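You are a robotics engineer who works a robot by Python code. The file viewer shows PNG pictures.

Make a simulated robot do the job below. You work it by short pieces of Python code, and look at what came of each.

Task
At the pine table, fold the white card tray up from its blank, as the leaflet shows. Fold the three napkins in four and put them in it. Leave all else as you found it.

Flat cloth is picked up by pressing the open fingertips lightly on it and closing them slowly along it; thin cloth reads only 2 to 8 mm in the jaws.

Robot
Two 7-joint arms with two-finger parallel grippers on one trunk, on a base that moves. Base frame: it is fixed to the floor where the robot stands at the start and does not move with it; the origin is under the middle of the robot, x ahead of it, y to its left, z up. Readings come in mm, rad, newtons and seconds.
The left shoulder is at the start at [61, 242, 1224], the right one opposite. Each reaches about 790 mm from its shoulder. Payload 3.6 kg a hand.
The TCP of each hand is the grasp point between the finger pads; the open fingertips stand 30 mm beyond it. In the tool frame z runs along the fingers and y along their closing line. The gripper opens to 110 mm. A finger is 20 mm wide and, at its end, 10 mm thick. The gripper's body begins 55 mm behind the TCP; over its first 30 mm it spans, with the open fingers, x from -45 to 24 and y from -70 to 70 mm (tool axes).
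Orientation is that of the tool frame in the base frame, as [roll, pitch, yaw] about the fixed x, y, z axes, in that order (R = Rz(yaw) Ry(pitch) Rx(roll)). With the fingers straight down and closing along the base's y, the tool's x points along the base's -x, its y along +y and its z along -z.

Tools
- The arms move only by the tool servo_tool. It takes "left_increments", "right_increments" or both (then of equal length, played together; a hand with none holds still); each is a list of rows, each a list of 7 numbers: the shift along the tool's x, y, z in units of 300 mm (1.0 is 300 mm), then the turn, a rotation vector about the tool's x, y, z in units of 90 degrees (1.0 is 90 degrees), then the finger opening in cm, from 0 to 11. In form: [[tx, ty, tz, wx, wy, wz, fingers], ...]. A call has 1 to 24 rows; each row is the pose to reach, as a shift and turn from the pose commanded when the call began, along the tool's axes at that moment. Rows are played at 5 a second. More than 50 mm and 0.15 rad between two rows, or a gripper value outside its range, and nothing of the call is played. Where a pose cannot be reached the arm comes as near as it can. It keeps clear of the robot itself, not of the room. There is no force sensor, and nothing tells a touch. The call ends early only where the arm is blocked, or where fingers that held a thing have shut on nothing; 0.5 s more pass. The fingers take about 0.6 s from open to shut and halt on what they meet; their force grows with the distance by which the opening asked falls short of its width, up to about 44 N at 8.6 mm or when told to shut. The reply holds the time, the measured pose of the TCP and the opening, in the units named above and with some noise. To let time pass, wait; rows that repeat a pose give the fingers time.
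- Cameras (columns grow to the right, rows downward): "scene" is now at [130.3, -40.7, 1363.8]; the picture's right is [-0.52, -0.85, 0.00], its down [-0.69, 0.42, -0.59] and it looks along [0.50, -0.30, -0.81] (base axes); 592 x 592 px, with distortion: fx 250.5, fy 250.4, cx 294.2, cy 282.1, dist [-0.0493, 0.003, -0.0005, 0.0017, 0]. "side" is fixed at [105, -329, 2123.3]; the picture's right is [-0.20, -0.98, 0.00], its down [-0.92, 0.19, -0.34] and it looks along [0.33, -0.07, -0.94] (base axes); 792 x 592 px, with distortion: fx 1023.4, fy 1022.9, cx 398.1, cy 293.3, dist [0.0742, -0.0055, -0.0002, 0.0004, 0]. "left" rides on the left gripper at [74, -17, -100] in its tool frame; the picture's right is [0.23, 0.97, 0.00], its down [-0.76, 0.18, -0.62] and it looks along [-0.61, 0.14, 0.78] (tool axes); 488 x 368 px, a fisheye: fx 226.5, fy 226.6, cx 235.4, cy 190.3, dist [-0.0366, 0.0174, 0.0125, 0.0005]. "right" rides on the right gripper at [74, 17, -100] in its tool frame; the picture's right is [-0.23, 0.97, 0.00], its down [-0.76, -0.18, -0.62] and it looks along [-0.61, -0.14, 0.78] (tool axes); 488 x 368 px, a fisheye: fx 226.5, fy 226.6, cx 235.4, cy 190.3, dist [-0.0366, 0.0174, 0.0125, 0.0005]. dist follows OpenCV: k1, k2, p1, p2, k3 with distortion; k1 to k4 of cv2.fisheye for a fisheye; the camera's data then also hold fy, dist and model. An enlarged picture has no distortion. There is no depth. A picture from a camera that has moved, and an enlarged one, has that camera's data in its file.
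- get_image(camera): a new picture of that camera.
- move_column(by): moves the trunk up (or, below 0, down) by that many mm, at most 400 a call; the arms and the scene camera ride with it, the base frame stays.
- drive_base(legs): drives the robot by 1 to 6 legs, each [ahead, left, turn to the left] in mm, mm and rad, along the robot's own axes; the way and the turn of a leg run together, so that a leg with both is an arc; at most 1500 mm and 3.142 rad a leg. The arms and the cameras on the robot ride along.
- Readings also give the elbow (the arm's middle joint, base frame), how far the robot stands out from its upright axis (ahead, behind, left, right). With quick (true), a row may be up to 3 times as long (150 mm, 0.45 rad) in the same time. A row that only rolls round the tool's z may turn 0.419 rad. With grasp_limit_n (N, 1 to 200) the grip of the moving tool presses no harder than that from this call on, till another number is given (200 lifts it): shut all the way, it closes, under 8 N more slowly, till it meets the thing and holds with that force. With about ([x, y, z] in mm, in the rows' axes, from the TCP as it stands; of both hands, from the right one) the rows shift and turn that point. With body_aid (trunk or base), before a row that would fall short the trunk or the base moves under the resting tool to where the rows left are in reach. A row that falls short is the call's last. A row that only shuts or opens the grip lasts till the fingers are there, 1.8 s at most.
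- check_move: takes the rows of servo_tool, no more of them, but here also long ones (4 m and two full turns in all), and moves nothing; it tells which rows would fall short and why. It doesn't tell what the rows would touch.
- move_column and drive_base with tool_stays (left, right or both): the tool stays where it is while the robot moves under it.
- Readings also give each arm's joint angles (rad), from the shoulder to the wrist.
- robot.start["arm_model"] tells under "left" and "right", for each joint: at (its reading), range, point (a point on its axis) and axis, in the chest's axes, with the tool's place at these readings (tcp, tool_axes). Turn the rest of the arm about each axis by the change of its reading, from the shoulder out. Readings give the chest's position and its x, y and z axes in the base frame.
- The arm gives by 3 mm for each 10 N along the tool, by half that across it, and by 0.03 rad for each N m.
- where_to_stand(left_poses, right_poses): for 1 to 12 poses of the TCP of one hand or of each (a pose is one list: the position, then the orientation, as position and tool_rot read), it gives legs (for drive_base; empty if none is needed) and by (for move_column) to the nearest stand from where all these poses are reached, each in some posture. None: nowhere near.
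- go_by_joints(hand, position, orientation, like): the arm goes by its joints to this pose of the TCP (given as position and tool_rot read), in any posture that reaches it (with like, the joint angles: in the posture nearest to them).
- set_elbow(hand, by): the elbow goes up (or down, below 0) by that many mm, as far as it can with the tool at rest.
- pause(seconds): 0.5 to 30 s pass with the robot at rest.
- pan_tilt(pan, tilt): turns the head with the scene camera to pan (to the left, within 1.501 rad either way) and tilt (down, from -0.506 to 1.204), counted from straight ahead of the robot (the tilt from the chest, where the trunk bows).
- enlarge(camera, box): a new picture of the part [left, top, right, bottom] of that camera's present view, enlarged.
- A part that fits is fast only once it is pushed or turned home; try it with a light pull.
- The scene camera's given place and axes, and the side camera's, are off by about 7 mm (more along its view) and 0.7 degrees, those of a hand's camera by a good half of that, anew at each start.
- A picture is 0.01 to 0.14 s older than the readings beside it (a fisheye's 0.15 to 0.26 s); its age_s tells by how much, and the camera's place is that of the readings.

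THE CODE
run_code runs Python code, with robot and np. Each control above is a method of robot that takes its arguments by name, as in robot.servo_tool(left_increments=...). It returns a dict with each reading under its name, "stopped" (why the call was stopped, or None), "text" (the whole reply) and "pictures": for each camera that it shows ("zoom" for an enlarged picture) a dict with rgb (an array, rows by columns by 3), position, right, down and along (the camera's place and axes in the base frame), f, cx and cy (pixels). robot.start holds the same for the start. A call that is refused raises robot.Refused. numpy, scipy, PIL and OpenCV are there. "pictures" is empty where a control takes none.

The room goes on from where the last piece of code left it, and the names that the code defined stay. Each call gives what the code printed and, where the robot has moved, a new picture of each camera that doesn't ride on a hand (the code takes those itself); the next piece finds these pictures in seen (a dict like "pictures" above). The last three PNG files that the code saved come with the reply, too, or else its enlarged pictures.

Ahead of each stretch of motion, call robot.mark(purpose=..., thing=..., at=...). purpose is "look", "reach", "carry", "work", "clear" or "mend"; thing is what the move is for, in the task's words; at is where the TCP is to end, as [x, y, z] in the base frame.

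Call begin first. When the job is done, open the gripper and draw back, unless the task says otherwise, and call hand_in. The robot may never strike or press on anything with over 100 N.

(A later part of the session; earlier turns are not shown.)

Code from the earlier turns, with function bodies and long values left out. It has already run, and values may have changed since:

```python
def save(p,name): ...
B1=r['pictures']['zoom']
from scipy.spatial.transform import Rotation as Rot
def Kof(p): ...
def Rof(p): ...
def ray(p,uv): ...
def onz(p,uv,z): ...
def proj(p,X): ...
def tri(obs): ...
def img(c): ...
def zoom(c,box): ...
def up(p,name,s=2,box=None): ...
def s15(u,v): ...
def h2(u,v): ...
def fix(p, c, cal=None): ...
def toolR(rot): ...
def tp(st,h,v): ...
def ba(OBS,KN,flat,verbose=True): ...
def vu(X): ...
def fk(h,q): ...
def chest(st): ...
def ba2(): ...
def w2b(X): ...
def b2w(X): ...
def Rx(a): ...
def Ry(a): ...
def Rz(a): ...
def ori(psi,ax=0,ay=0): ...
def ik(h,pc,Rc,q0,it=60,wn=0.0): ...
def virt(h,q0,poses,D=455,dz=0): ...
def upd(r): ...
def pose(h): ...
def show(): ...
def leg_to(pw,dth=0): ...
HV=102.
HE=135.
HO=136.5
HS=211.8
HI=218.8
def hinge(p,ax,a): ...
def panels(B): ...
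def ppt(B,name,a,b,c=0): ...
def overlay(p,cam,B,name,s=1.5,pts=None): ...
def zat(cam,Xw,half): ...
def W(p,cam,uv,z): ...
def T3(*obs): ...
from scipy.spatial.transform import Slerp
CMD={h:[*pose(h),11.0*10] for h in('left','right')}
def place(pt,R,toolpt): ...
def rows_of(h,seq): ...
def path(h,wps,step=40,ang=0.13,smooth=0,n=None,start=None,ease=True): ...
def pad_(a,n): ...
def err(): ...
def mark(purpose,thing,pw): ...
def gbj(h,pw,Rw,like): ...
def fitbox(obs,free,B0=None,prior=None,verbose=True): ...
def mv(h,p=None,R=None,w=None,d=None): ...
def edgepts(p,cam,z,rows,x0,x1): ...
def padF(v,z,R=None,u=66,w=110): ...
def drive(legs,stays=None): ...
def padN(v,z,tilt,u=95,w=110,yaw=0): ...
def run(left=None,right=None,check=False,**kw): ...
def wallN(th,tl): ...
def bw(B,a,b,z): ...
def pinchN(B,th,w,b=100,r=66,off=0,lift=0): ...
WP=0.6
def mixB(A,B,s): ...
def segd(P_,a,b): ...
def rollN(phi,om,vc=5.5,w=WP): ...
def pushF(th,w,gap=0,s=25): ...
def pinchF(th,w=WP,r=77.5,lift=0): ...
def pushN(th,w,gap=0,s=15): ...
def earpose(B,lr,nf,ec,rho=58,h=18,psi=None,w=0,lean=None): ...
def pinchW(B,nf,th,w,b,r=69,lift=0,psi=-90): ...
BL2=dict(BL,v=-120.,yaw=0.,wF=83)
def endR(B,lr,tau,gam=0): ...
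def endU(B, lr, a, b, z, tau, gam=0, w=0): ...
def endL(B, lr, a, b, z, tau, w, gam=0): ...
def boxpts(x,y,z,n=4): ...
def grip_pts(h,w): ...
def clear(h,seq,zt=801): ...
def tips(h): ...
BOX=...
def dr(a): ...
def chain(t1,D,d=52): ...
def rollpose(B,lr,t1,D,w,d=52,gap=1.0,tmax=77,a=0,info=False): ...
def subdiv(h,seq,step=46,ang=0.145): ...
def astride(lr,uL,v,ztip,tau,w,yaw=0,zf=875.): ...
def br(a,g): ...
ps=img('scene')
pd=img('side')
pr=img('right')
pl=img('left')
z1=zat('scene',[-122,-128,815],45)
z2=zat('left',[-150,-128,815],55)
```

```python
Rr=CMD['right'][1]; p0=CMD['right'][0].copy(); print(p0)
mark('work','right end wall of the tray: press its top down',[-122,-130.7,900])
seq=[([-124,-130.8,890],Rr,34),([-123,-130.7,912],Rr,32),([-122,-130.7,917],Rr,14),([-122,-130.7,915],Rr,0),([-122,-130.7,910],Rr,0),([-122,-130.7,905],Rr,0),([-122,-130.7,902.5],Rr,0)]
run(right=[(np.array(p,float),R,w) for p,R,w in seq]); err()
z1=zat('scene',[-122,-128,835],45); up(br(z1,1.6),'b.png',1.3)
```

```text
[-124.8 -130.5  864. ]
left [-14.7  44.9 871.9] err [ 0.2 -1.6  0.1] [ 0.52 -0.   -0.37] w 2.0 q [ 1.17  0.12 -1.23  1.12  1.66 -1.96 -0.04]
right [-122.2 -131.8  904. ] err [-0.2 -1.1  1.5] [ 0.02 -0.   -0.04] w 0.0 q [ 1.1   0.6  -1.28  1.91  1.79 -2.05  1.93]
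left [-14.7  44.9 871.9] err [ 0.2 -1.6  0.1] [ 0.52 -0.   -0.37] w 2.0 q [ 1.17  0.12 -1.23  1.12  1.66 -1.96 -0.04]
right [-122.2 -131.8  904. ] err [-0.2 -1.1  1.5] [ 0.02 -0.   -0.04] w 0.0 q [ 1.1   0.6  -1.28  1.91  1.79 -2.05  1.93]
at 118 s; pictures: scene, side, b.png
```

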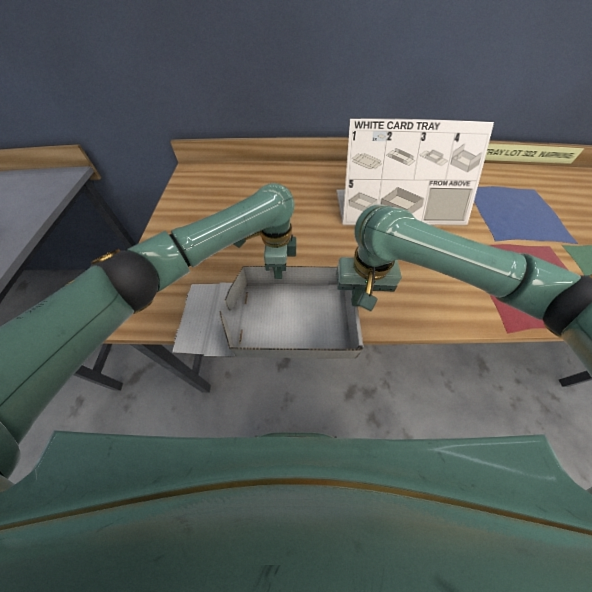

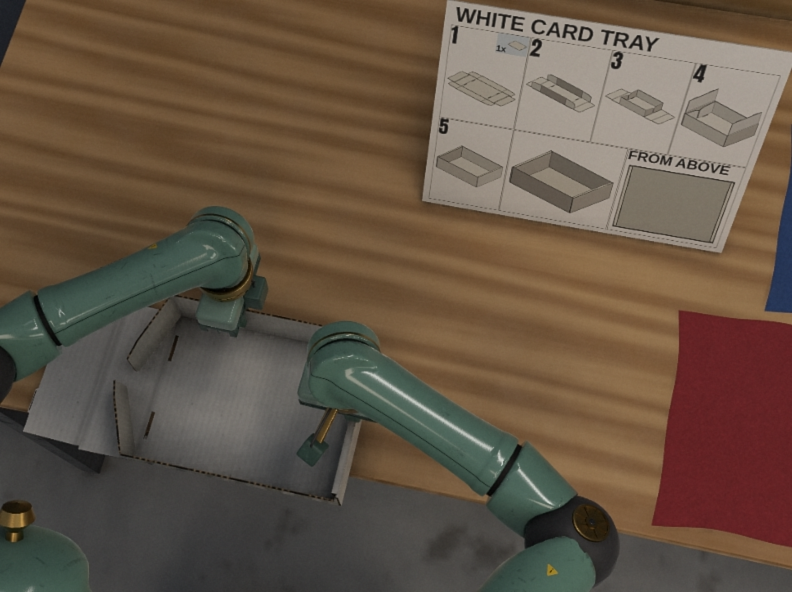

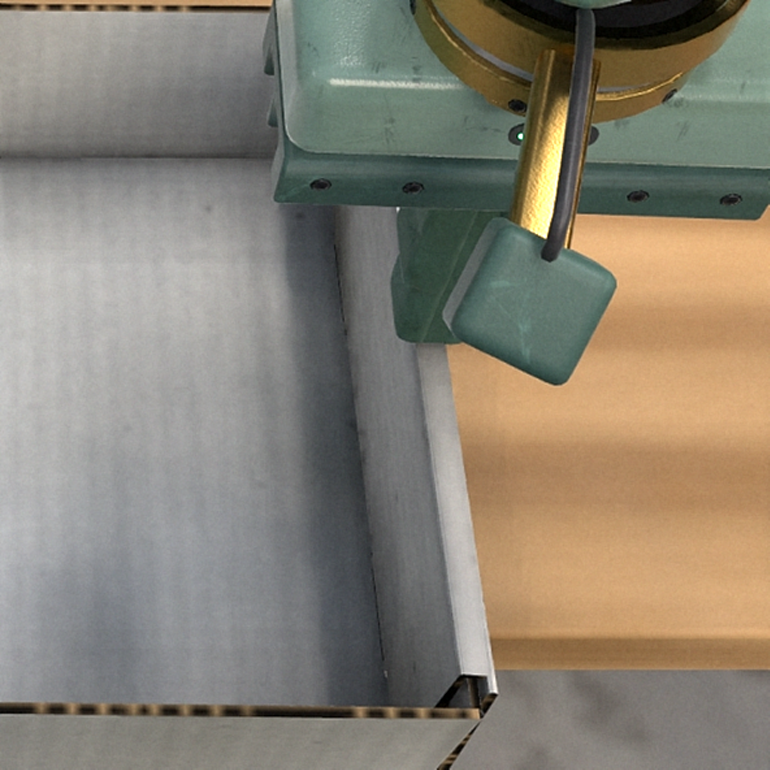

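```python
run(right=[mv('right',[-122,-130.7,899]),mv('right',[-122,-130.7,896])],quiet=True); err()
z1=zat('scene',[-122,-128,835],45); up(br(z1,1.6),'b.png',1.3)
```

```text
left [-15.2  45.  871.6] err [-0.2 -1.5 -0.2] [ 0.57 -0.18 -0.25] w 2.0 q [ 1.17  0.12 -1.23  1.12  1.66 -1.96 -0.04]
right [-121.6 -131.   902.9] err [ 0.4 -0.3  6.9] [ 0.2  -0.18 -0.04] w 0.0 q [ 1.09  0.6  -1.28  1.9   1.78 -2.05  1.92]
at 119 s; pictures: scene, side, b.png
```

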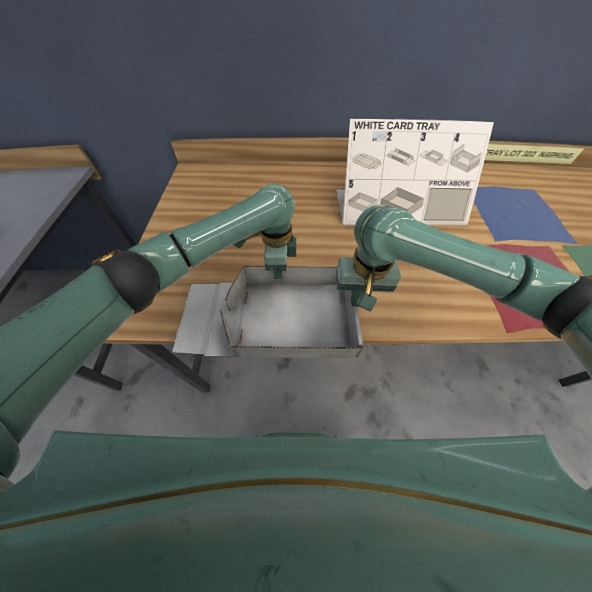

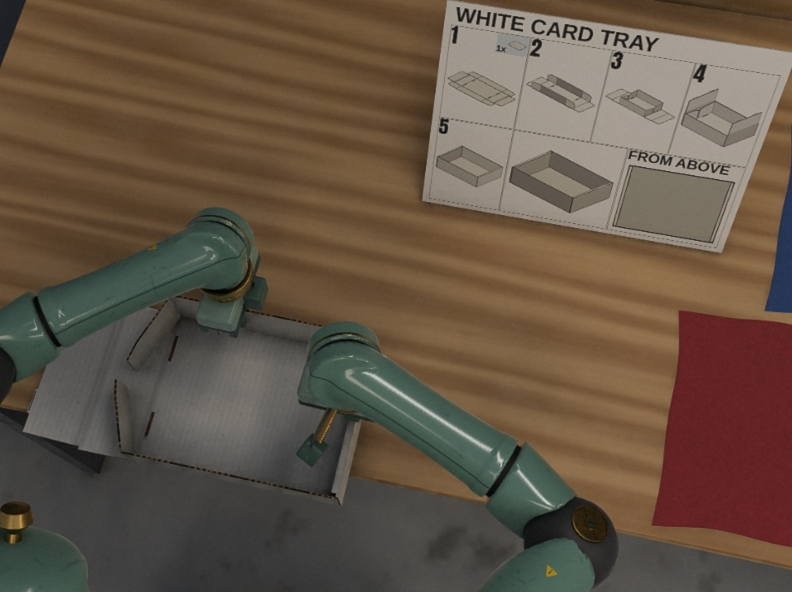

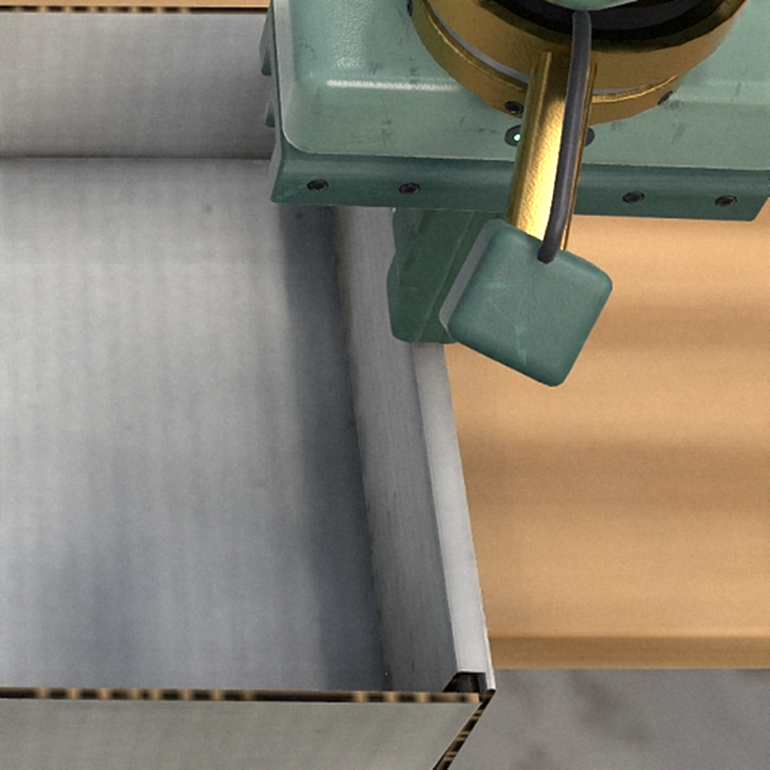

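```python
mark('reach','right end wall of the tray: hold it steady',[-122,-131,856])
seq=[([-122,-130.7,908],Rr,0),([-122,-130.7,913],Rr,18),([-122,-130.7,911],Rr,30),([-122,-130.8,890],Rr,30),([-122,-131,866],Rr,30),([-122,-131,856],Rr,28)]
run(right=[(np.array(p,float),R,w) for p,R,w in seq],quiet=True); err()
z1=zat('scene',[-122,-128,835],45); up(br(z1,1.6),'b.png',1.3)
pr=img('right'); up(br(pr,1.3),'c.png',2)
```

```text
left [-14.7  44.7 872.1] err [ 0.3 -1.8  0.3] [ 0.23 -0.12 -0.37] w 2.0 q [ 1.17  0.13 -1.23  1.13  1.66 -1.95 -0.04]
right [-122.7 -131.3  856.5] err [-0.7 -0.3  0.5] [ 0.21 -0.    0.07] w 27.1 q [ 0.98  0.57 -1.26  1.83  1.63 -1.97  1.82]
at 120 s; pictures: scene, side, b.png, c.png
```

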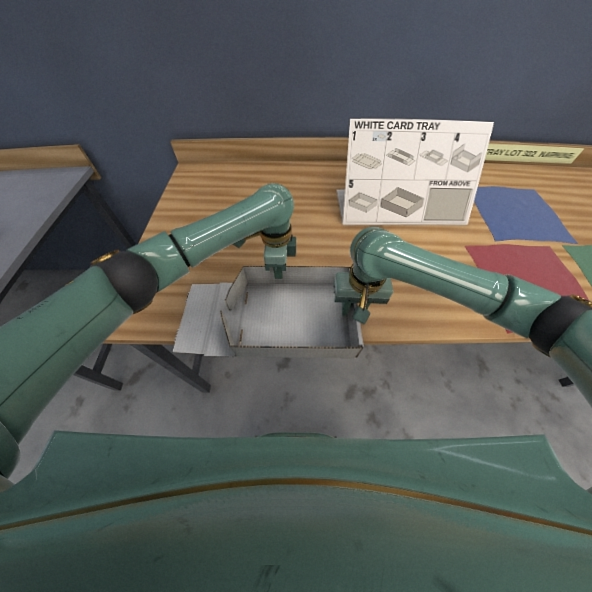

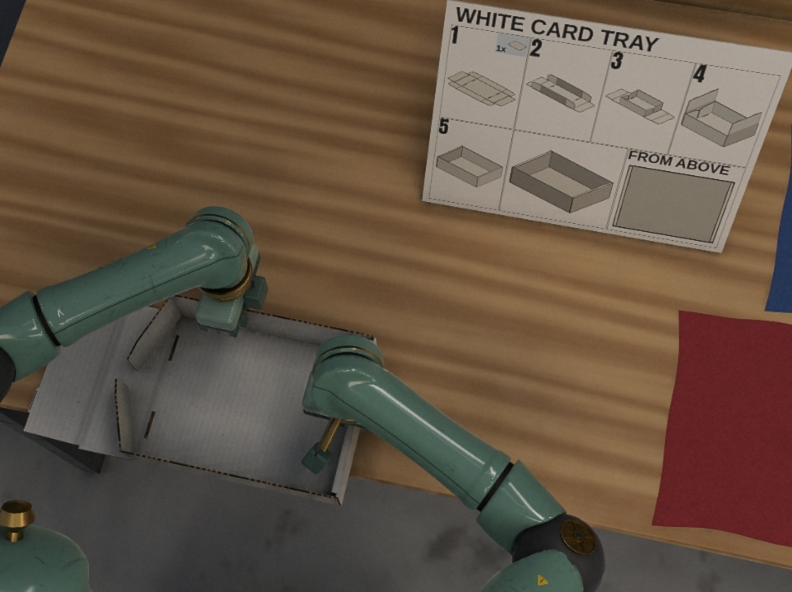

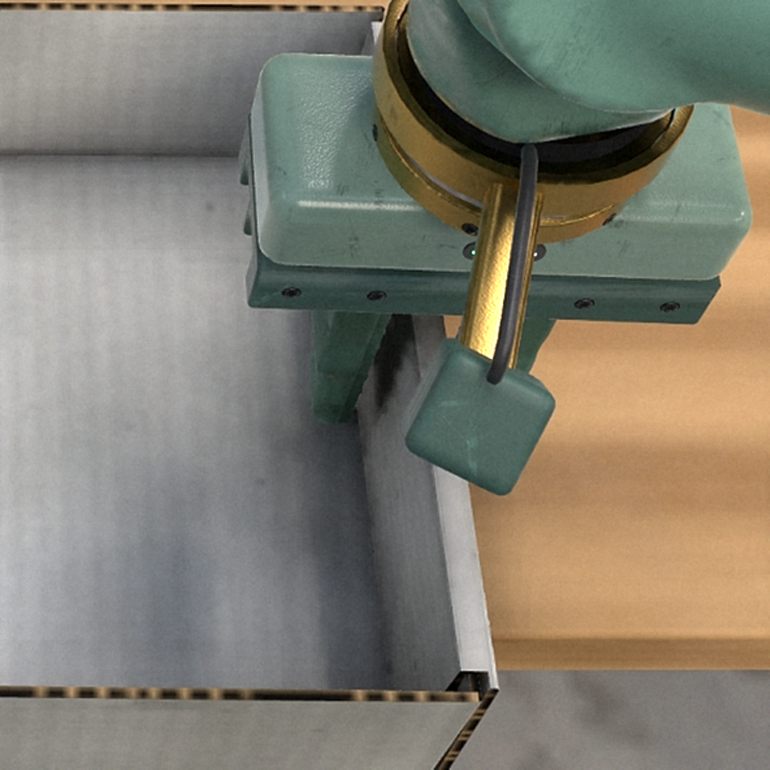

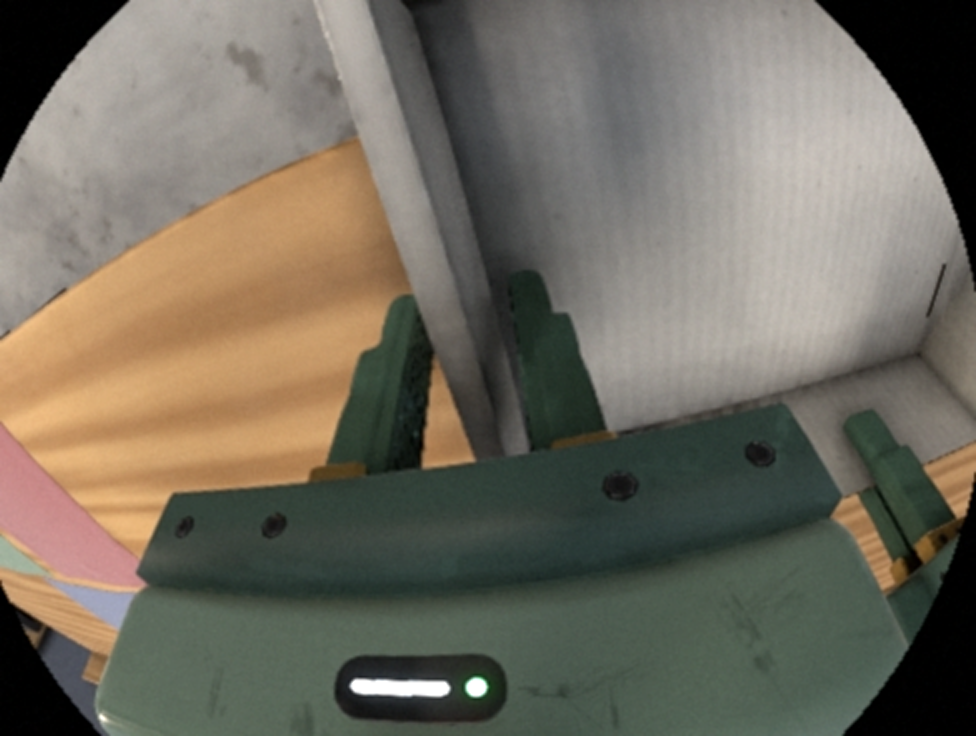

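```python
BOX.update(wN=90,wF=90,eRN=90,eRF=90,oR=90,sR=90,iR=90,v=-119.5,u=1.5,yaw=-1.0)
zs=zat('scene',[-130,200,810],75); zd=zat('side',[-120,190,810],130)
overlay(br(zs,1.3) if False else zs,'scene',BOX,'a.png',1.5); overlay(zd,'side',BOX,'b.png',1.5)
print(zs['rgb'].shape,zd['rgb'].shape)
```

```text
(592, 592, 3) (588, 792, 3)
at 120 s; pictures: a.png, b.png
```

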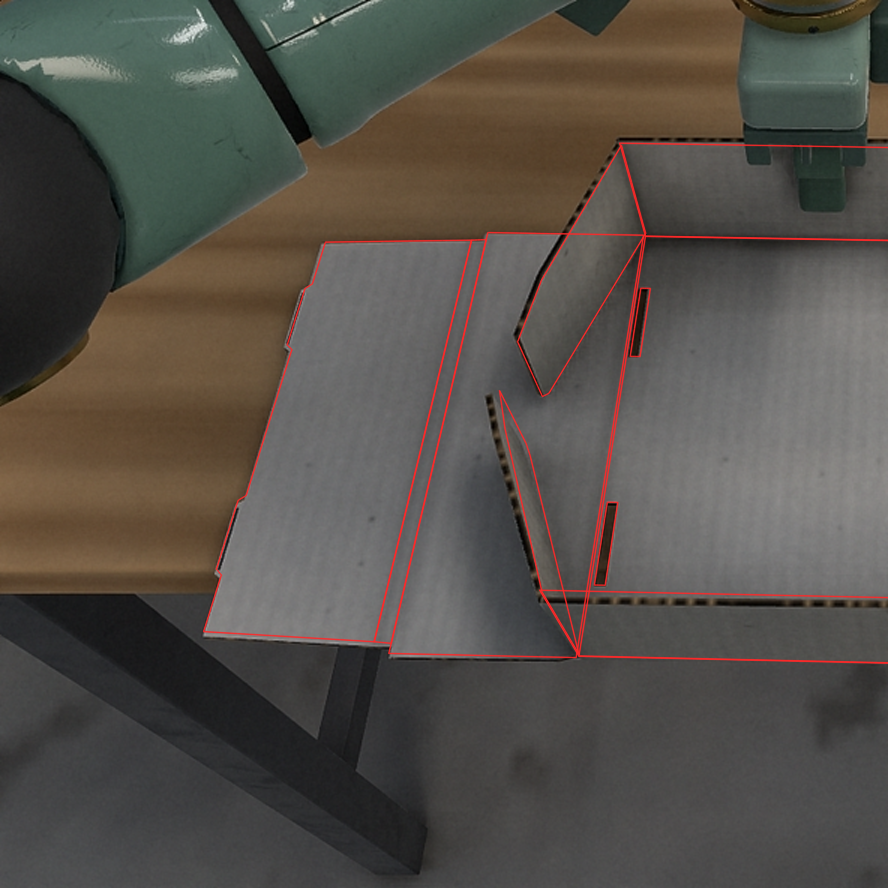

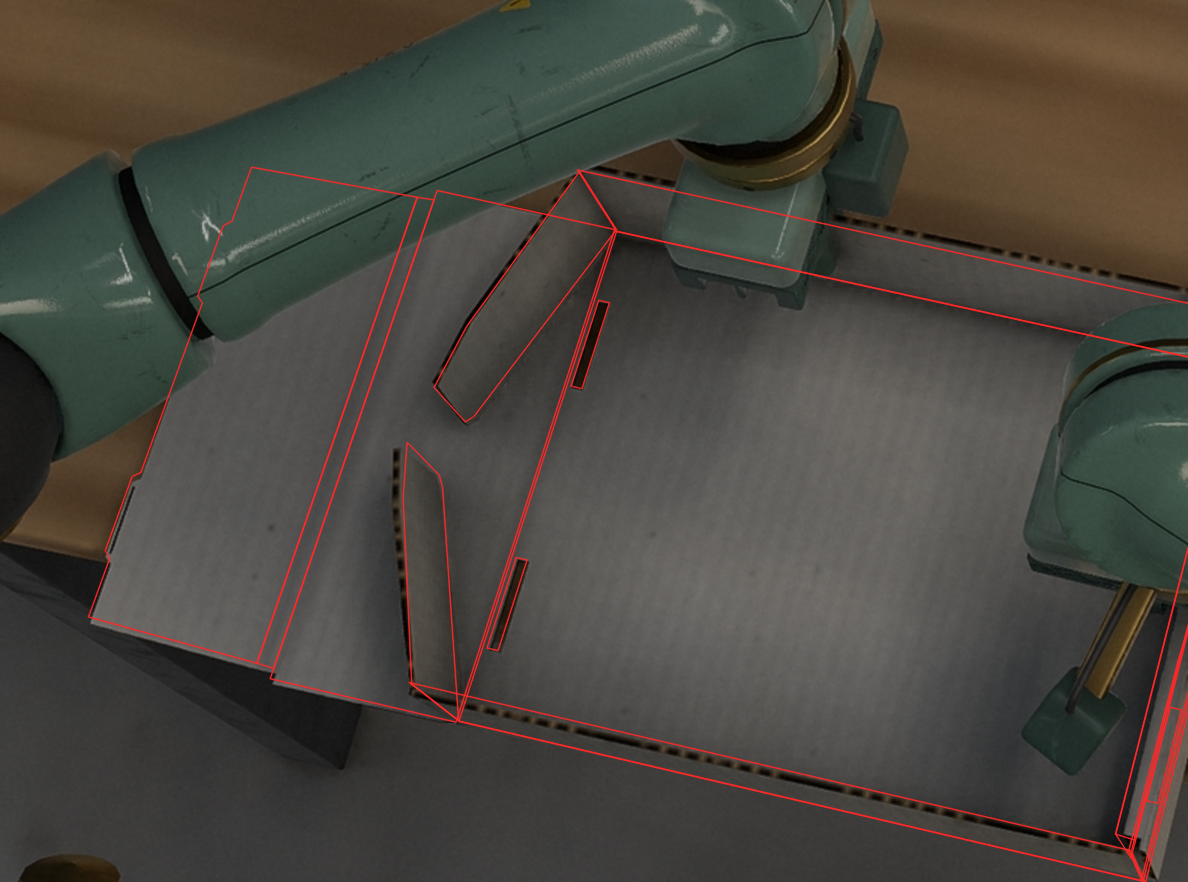

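```python
BL=dict(BOX); BL['z']=802.5
mark('work','right end wall of the tray: hold it steady',[-122,-131,851])
run(right=[(np.array([-122,-131,851.]),Rr,18),(np.array([-122,-131,851.]),Rr,11),(np.array([-122,-131,851.]),Rr,7.5)],quiet=True); err()
c=CMD['left']; tgt=endU(BL,'L',-91,307,8,55,20); pre=endU(BL,'L',-91,314,45,50,16)
s0=[mv('left',w=16),mv('left',d=[0,0,22],w=18)]
Rm=Rot.from_matrix([c[1],pre[1]]); Rmid=Slerp([0,1],Rm)(0.72).as_matrix()
s1=path('left',[(c[0]+[-8,14,62],Slerp([0,1],Rm)(0.08).as_matrix(),14),(np.array([-150,270,925.]),Rmid,0),pre,tgt],smooth=25,start=s0[-1],ang=0.135)
seqL=s0+s1; print(len(seqL),tgt[0]); clear('left',seqL[-8:])
print([ (np.round(p+R@[0,0,30]).astype(int).tolist()) for p,R,w in seqL])
run(left=seqL,check=True)
```

```text
left [-15.1  44.4 871.9] err [-0.1 -2.1  0.1] [ 0.29 -0.12 -0.37] w 2.0 q [ 1.17  0.12 -1.23  1.12  1.66 -1.96 -0.04]
right [-122.1 -131.   850.9] err [-0.1  0.  -0.1] [0.09 0.11 0.13] w 9.9 q [ 0.97  0.56 -1.26  1.81  1.61 -1.96  1.8 ]
20 [-214.996  338.7    819.516]
clearance to table (fingers, body): [(92, 126), (89, 117), (76, 101), (63, 85), (51, 70), (39, 54), (22, 39), (10, 32)]
[[-16, 46, 842], [-16, 46, 864], [-23, 55, 889], [-31, 67, 902], [-42, 83, 903], [-54, 100, 903], [-66, 117, 902], [-79, 136, 902], [-91, 155, 902], [-104, 175, 902], [-117, 195, 902], [-129, 215, 902], [-141, 235, 902], [-153, 253, 898], [-165, 269, 886], [-177, 285, 873], [-189, 299, 860], [-199, 313, 848], [-206, 319, 829], [-207, 315, 802]]
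20 rows: every row is in reach
at 122 s; pictures: scene, side
```

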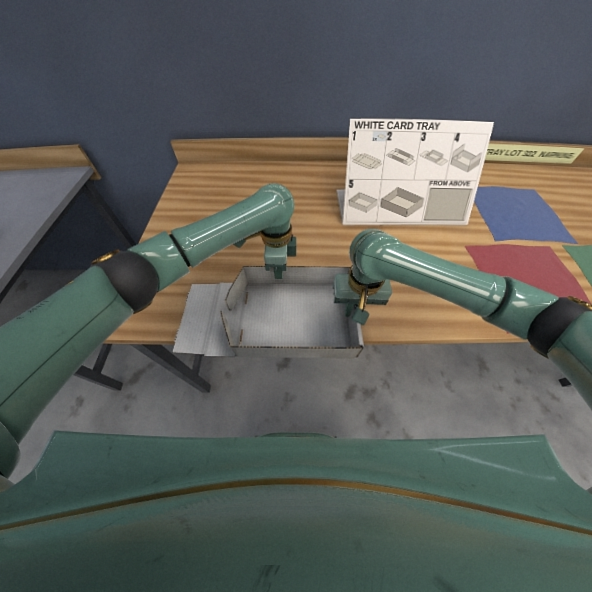

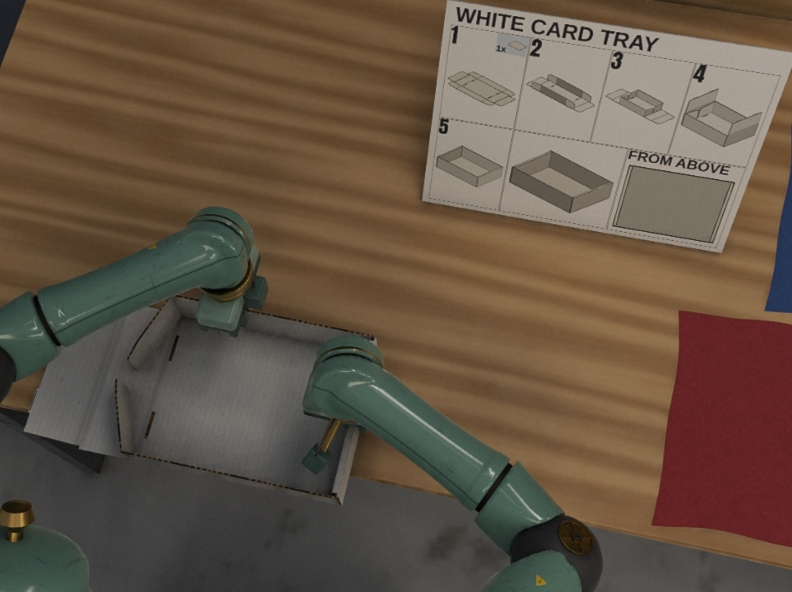

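```python
mark('reach','left end flap of the tray',tgt[0])
run(left=seqL,quiet=True); err()
zs=zat('scene',[-200,300,805],42); zd=zat('side',[-200,300,805],60)
overlay(zs,'scene',BOX,'a.png',1.5,pts=tips('left')); overlay(zd,'side',BOX,'b.png',1.5,pts=tips('left'))
pl=img('left'); overlay(br(pl,1.2),'left',BOX,'c.png',2,pts=tips('left'))
```

```text
left [-214.1  338.2  820.2] err [ 0.9 -0.5  0.7] [-0.03 -0.19 -0.27] w 0.0 q [ 0.04  1.32 -0.72  1.7   2.76 -0.79 -0.22]
right [-122.8 -131.3  851.2] err [-0.8 -0.3  0.2] [0.04 0.23 0.07] w 9.6 q [ 0.97  0.56 -1.26  1.81  1.61 -1.96  1.8 ]
at 127 s; pictures: scene, side, a.png, b.png, c.png
```

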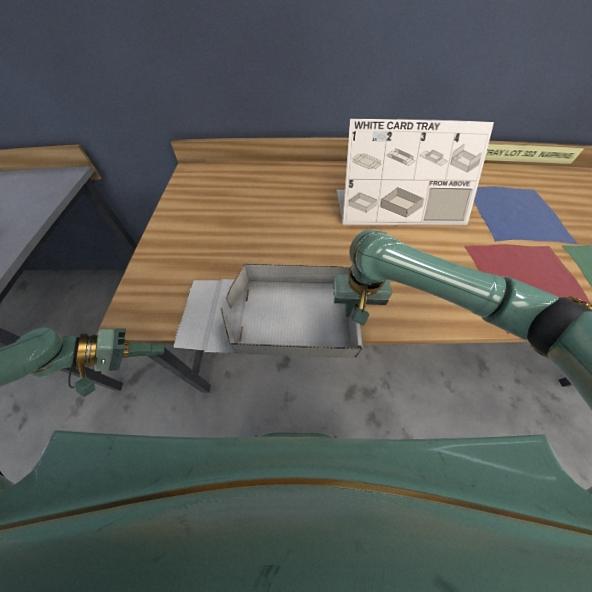

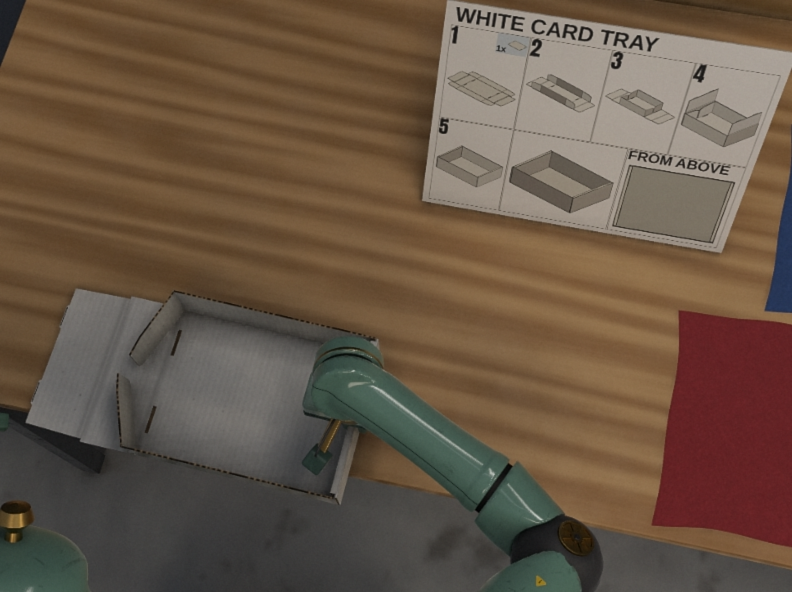

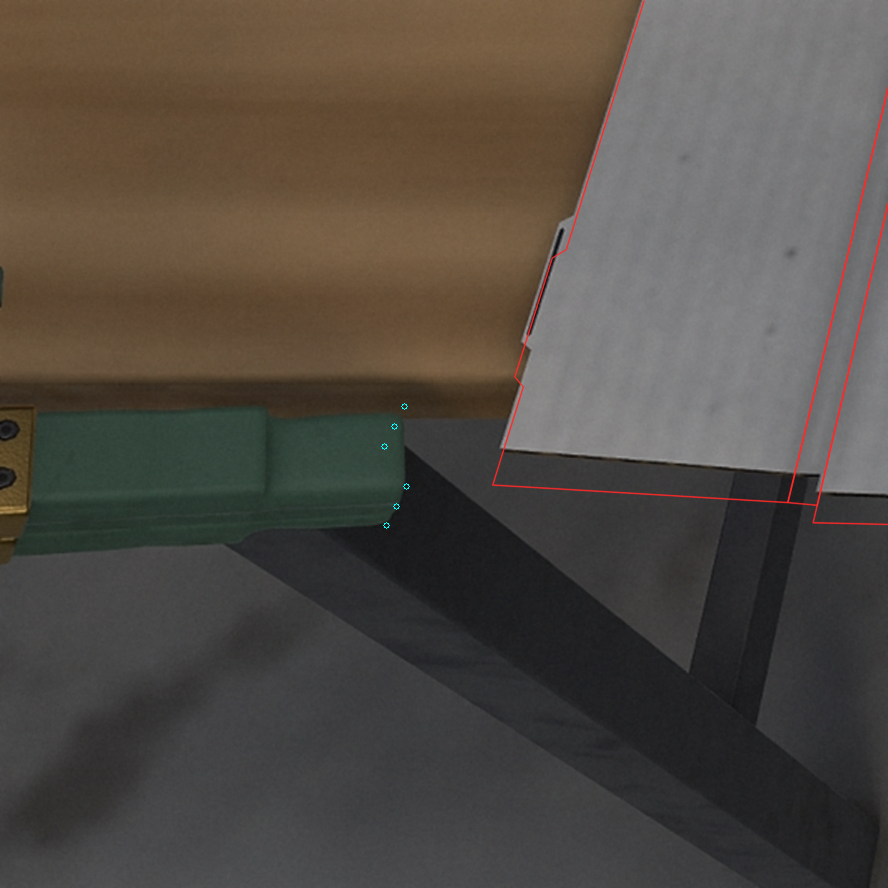

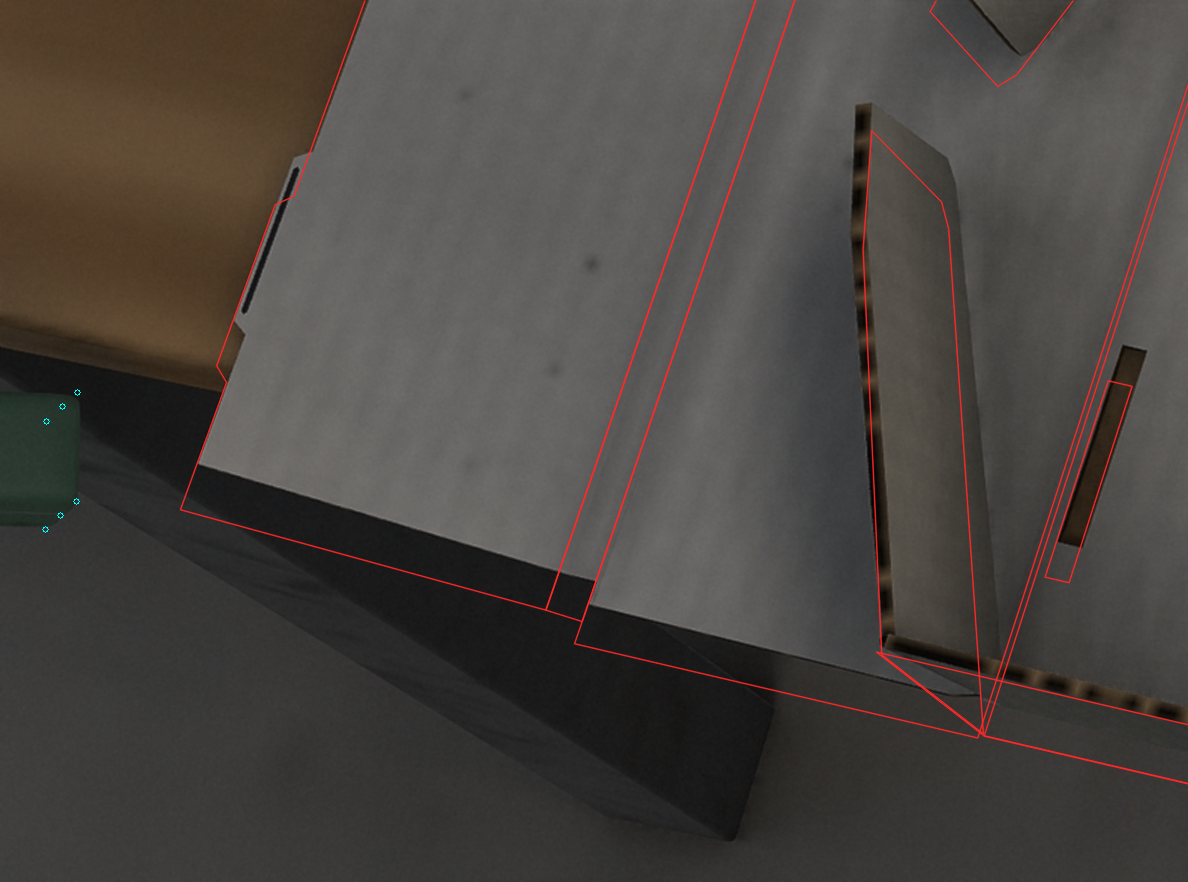

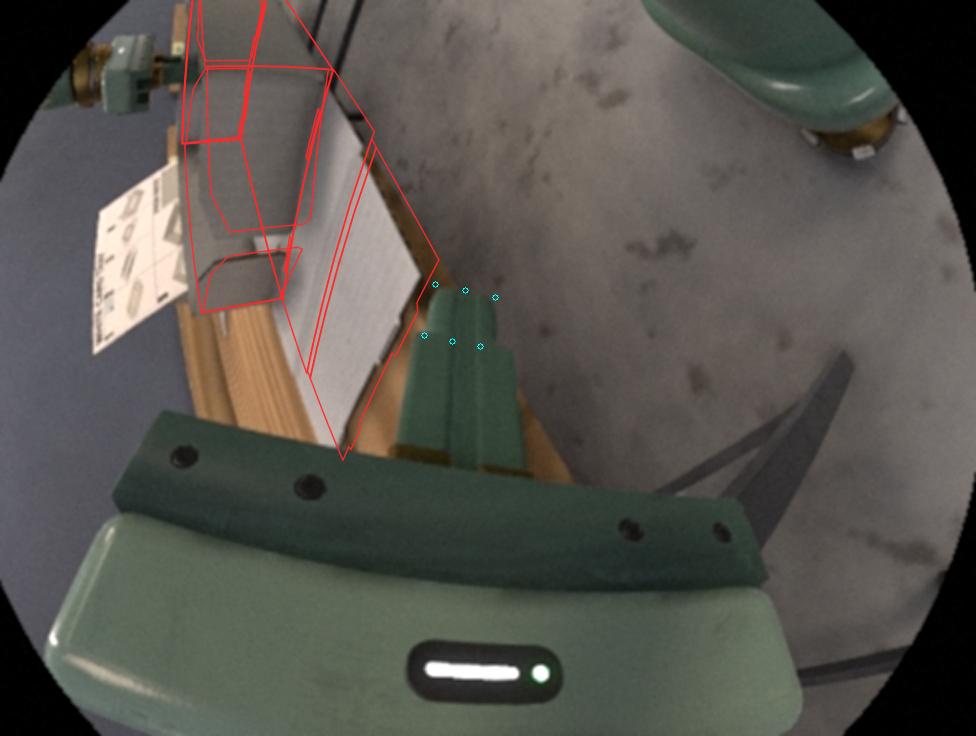

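```python
obs=[(zs,'scene',s15((501,447)),'iL',-95.4,288.8),(zs,'scene',s15((818,491)),'oL',-102.6,211.8),(zd,'side',s15((198,463)),'iL',-95.4,288.8),(zd,'side',s15((590,603)),'oL',-102.6,211.8),
(zd,'side',s15((1124,346)),'base',-35.7,133.8),(zd,'side',s15((1147,351)),'base',-35.7,129.3),(zd,'side',s15((1080,547)),'base',-72.4,129.3),(zd,'side',s15((1058,542)),'base',-72.4,133.8)]
B1=fitbox(obs,['v','u','yaw']); print(ppt(B1,'iL',-95.4,288.8), ppt(B1,'base',0,-132))
print(W(zs,'scene',s15((450,381)),800),W(zs,'scene',s15((450,418)),775),W(zd,'side',s15((200,386)),775),W(zd,'side',s15((200,386)),799))
print(np.degrees(np.arctan2(-CMD['right'][1][0,1],CMD['right'][1][1,1])))
```

```text
Traceback (most recent call last):
  File "code89", line 1, in <module>
    obs=[(zs,'scene',s15((501,447)),'iL',-95.4,288.8),(zs,'scene',s15((818,491)),'oL',-102.6,211.8),(zd,'side',s15((198,463)),'iL',-95.4,288.8),(zd,'side',s15((590,603)),'oL',-102.6,211.8),
                     ~~~^^^^^^^^^^^
TypeError: s15() missing 1 required positional argument: 'v'
at 127 s; pictures: none, as the robot has not moved
```

```python
obs=[(zs,'scene',s15(501,447),'iL',-95.4,288.8),(zs,'scene',s15(818,491),'oL',-102.6,211.8),(zd,'side',s15(198,463),'iL',-95.4,288.8),(zd,'side',s15(590,603),'oL',-102.6,211.8),
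(zd,'side',s15(1124,346),'base',-35.7,133.8),(zd,'side',s15(1147,351),'base',-35.7,129.3),(zd,'side',s15(1080,547),'base',-72.4,129.3),(zd,'side',s15(1058,542),'base',-72.4,133.8)]
B1=fitbox(obs,['v','u','yaw']); print(ppt(B1,'iL',-95.4,288.8), ppt(B1,'base',0,-132))
print(W(zs,'scene',s15(450,381),800),W(zs,'scene',s15(450,418),775),W(zd,'side',s15(200,386),775),W(zd,'side',s15(200,386),799))
print(np.degrees(np.arctan2(-CMD['right'][1][0,1],CMD['right'][1][1,1])))
```

```text
{'v': -114.69, 'u': 0.17, 'yaw': -1.76} res [ 1.7  1.   1.2 -0.8 -0.8 -0.1 -1.5 -0.9 -0.6  0.2 -0.1  0.7  1.   0.2 -0.2 -0.4]
[-201.174  291.763  801.   ] [-118.751 -131.77   801.   ]
[[-184.246  309.913  800.   ]] [[-184.045  320.596  775.   ]] [[-183.455  306.873  775.   ]] [[-187.308  296.711  799.   ]]
-1.0
at 127 s; pictures: none, as the robot has not moved
```

```python
BL.update(v=-118.8,u=0.3,yaw=0.0,z=801.5)
Rr=Rz(2.0)@CMD['right'][1]
a=endU(BL,'L',-88,304,-4,55,20); b=endU(BL,'L',-88,299,-11,55,20)
mark('work','left end flap of the tray: get under it and raise it',b[0]); clear('left',[a,b])
run(left=[a,b],right=[mv('right',R=Rz(1.0)@CMD['right'][1]),mv('right',R=Rr)],quiet=True); err()
BOX.update(v=-118.8,u=0.3,yaw=0.0)
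zs=zat('scene',[-200,290,805],42); zd=zat('side',[-200,290,805],60)
overlay(zs,'scene',BOX,'a.png',1.5,pts=tips('left')); overlay(zd,'side',BOX,'b.png',1.5,pts=tips('left'))
```

```text
clearance to table (fingers, body): [(10, 24), (10, 18)]
left [-215.8  327.9  799.7] err [1.4 0.1 0.2] [-0.01 -0.25 -0.24] w 0.0 q [-0.03  1.23 -0.63  1.67  2.65 -0.78 -0.17]
right [-121.7 -131.   851.2] err [ 0.3 -0.   0.2] [-0.21  0.28 -0.15] w 9.6 q [ 0.97  0.56 -1.26  1.81  1.62 -1.96  1.77]
at 127 s; pictures: scene, side, a.png, b.png
```

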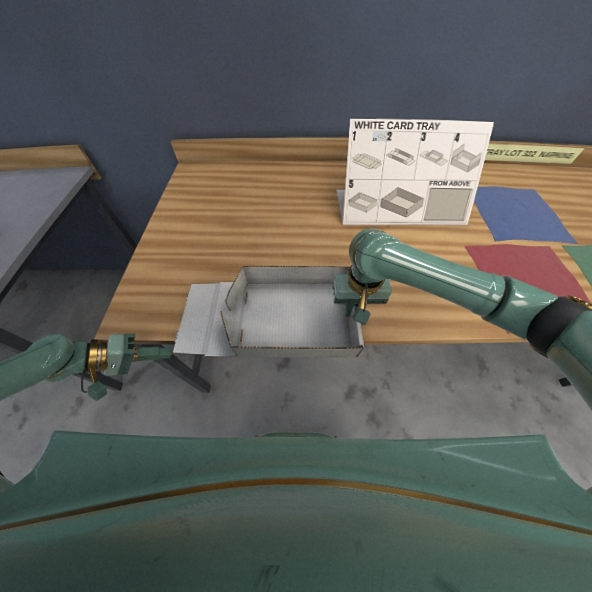

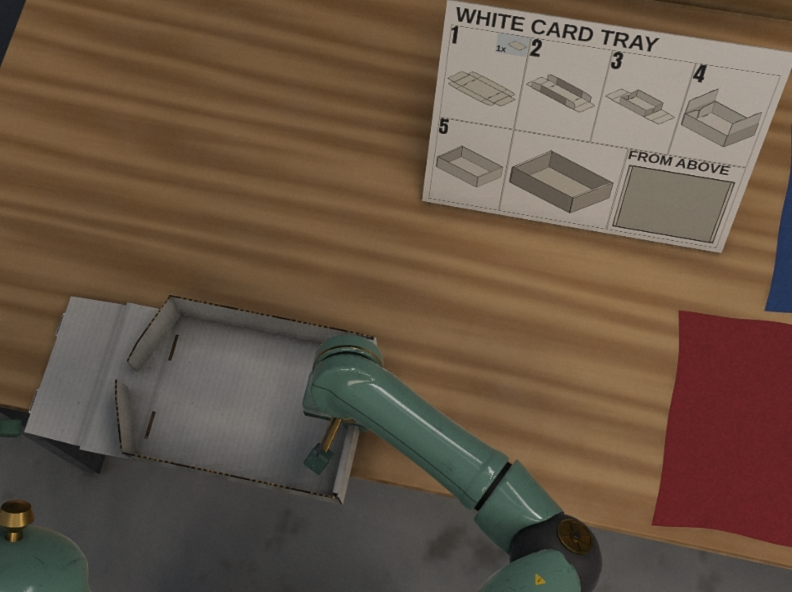

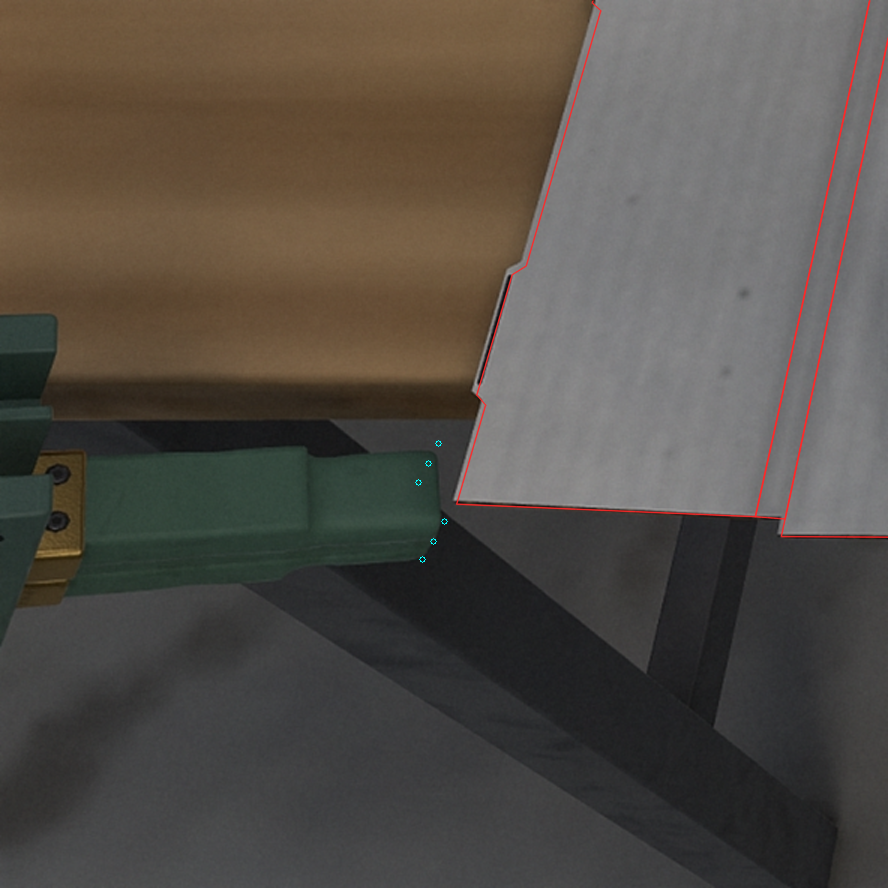

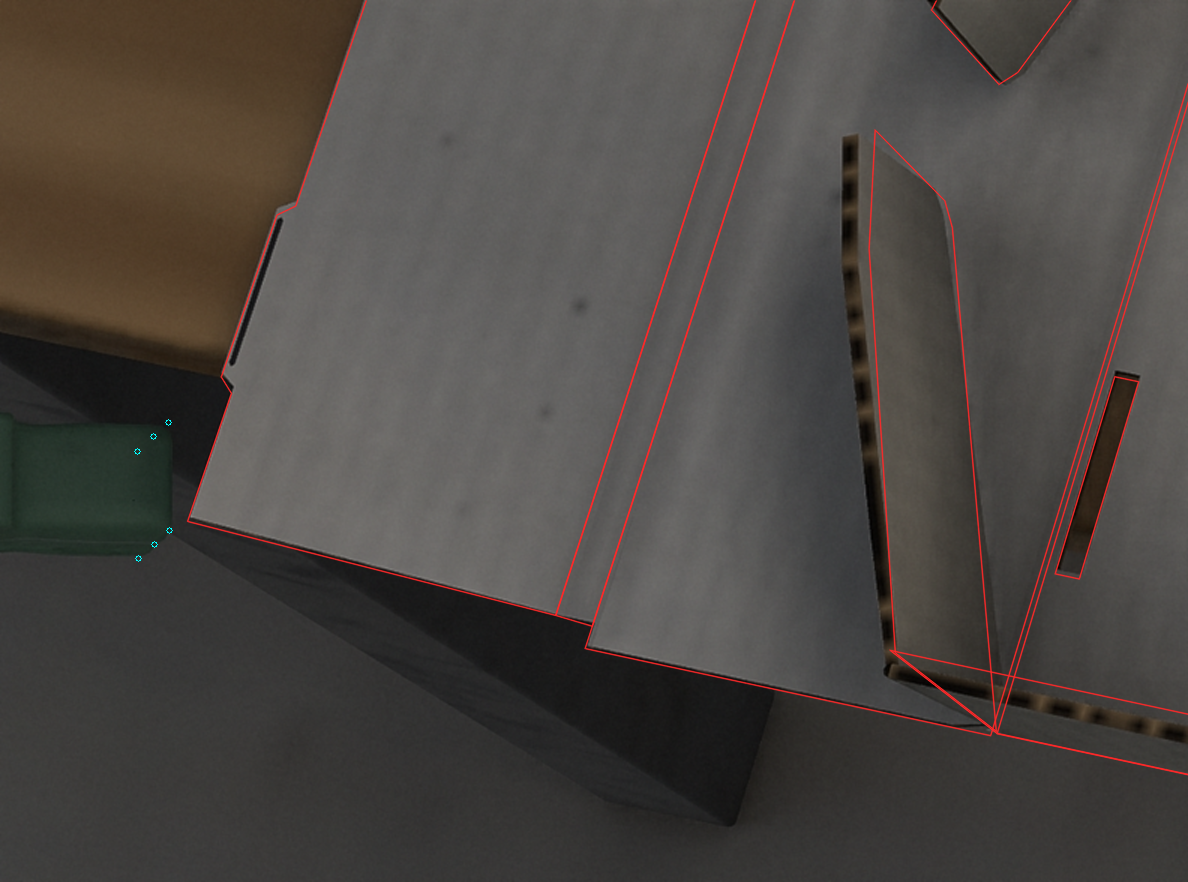

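```python
K=[(-87,289,-14,55,20),(-86,282,-10,55,20),(-86,280,5,55,20),(-85,278,17,55,20),(-84,275,28,55,20)]
seq=[endU(BL,'L',*k) for k in K]; clear('left',seq)
run(left=seq,quiet=True); err()
BOX['oL']=12
zs=zat('scene',[-130,200,820],70); zd=zat('side',[-120,190,820],120)
overlay(zs,'scene',BOX,'a.png',1.5,pts=tips('left')); overlay(zd,'side',BOX,'b.png',1.5,pts=tips('left'))
pl=img('left'); up(br(pl,1.2),'c.png',2)
```

```text
clearance to table (fingers, body): [(9, 15), (8, 18), (9, 32), (11, 33), (15, 35)]
left [-212.2  303.9  839.5] err [1.  0.1 1. ] [ 0.1  -0.21 -0.24] w 0.0 q [-0.02  1.33 -0.64  1.85  2.59 -0.66 -0.07]
right [-122.3 -131.4  851.5] err [-0.3 -0.4  0.5] [-0.1   0.29 -0.27] w 9.6 q [ 0.97  0.56 -1.26  1.81  1.62 -1.96  1.78]
at 129 s; pictures: scene, side, a.png, b.png, c.png
```

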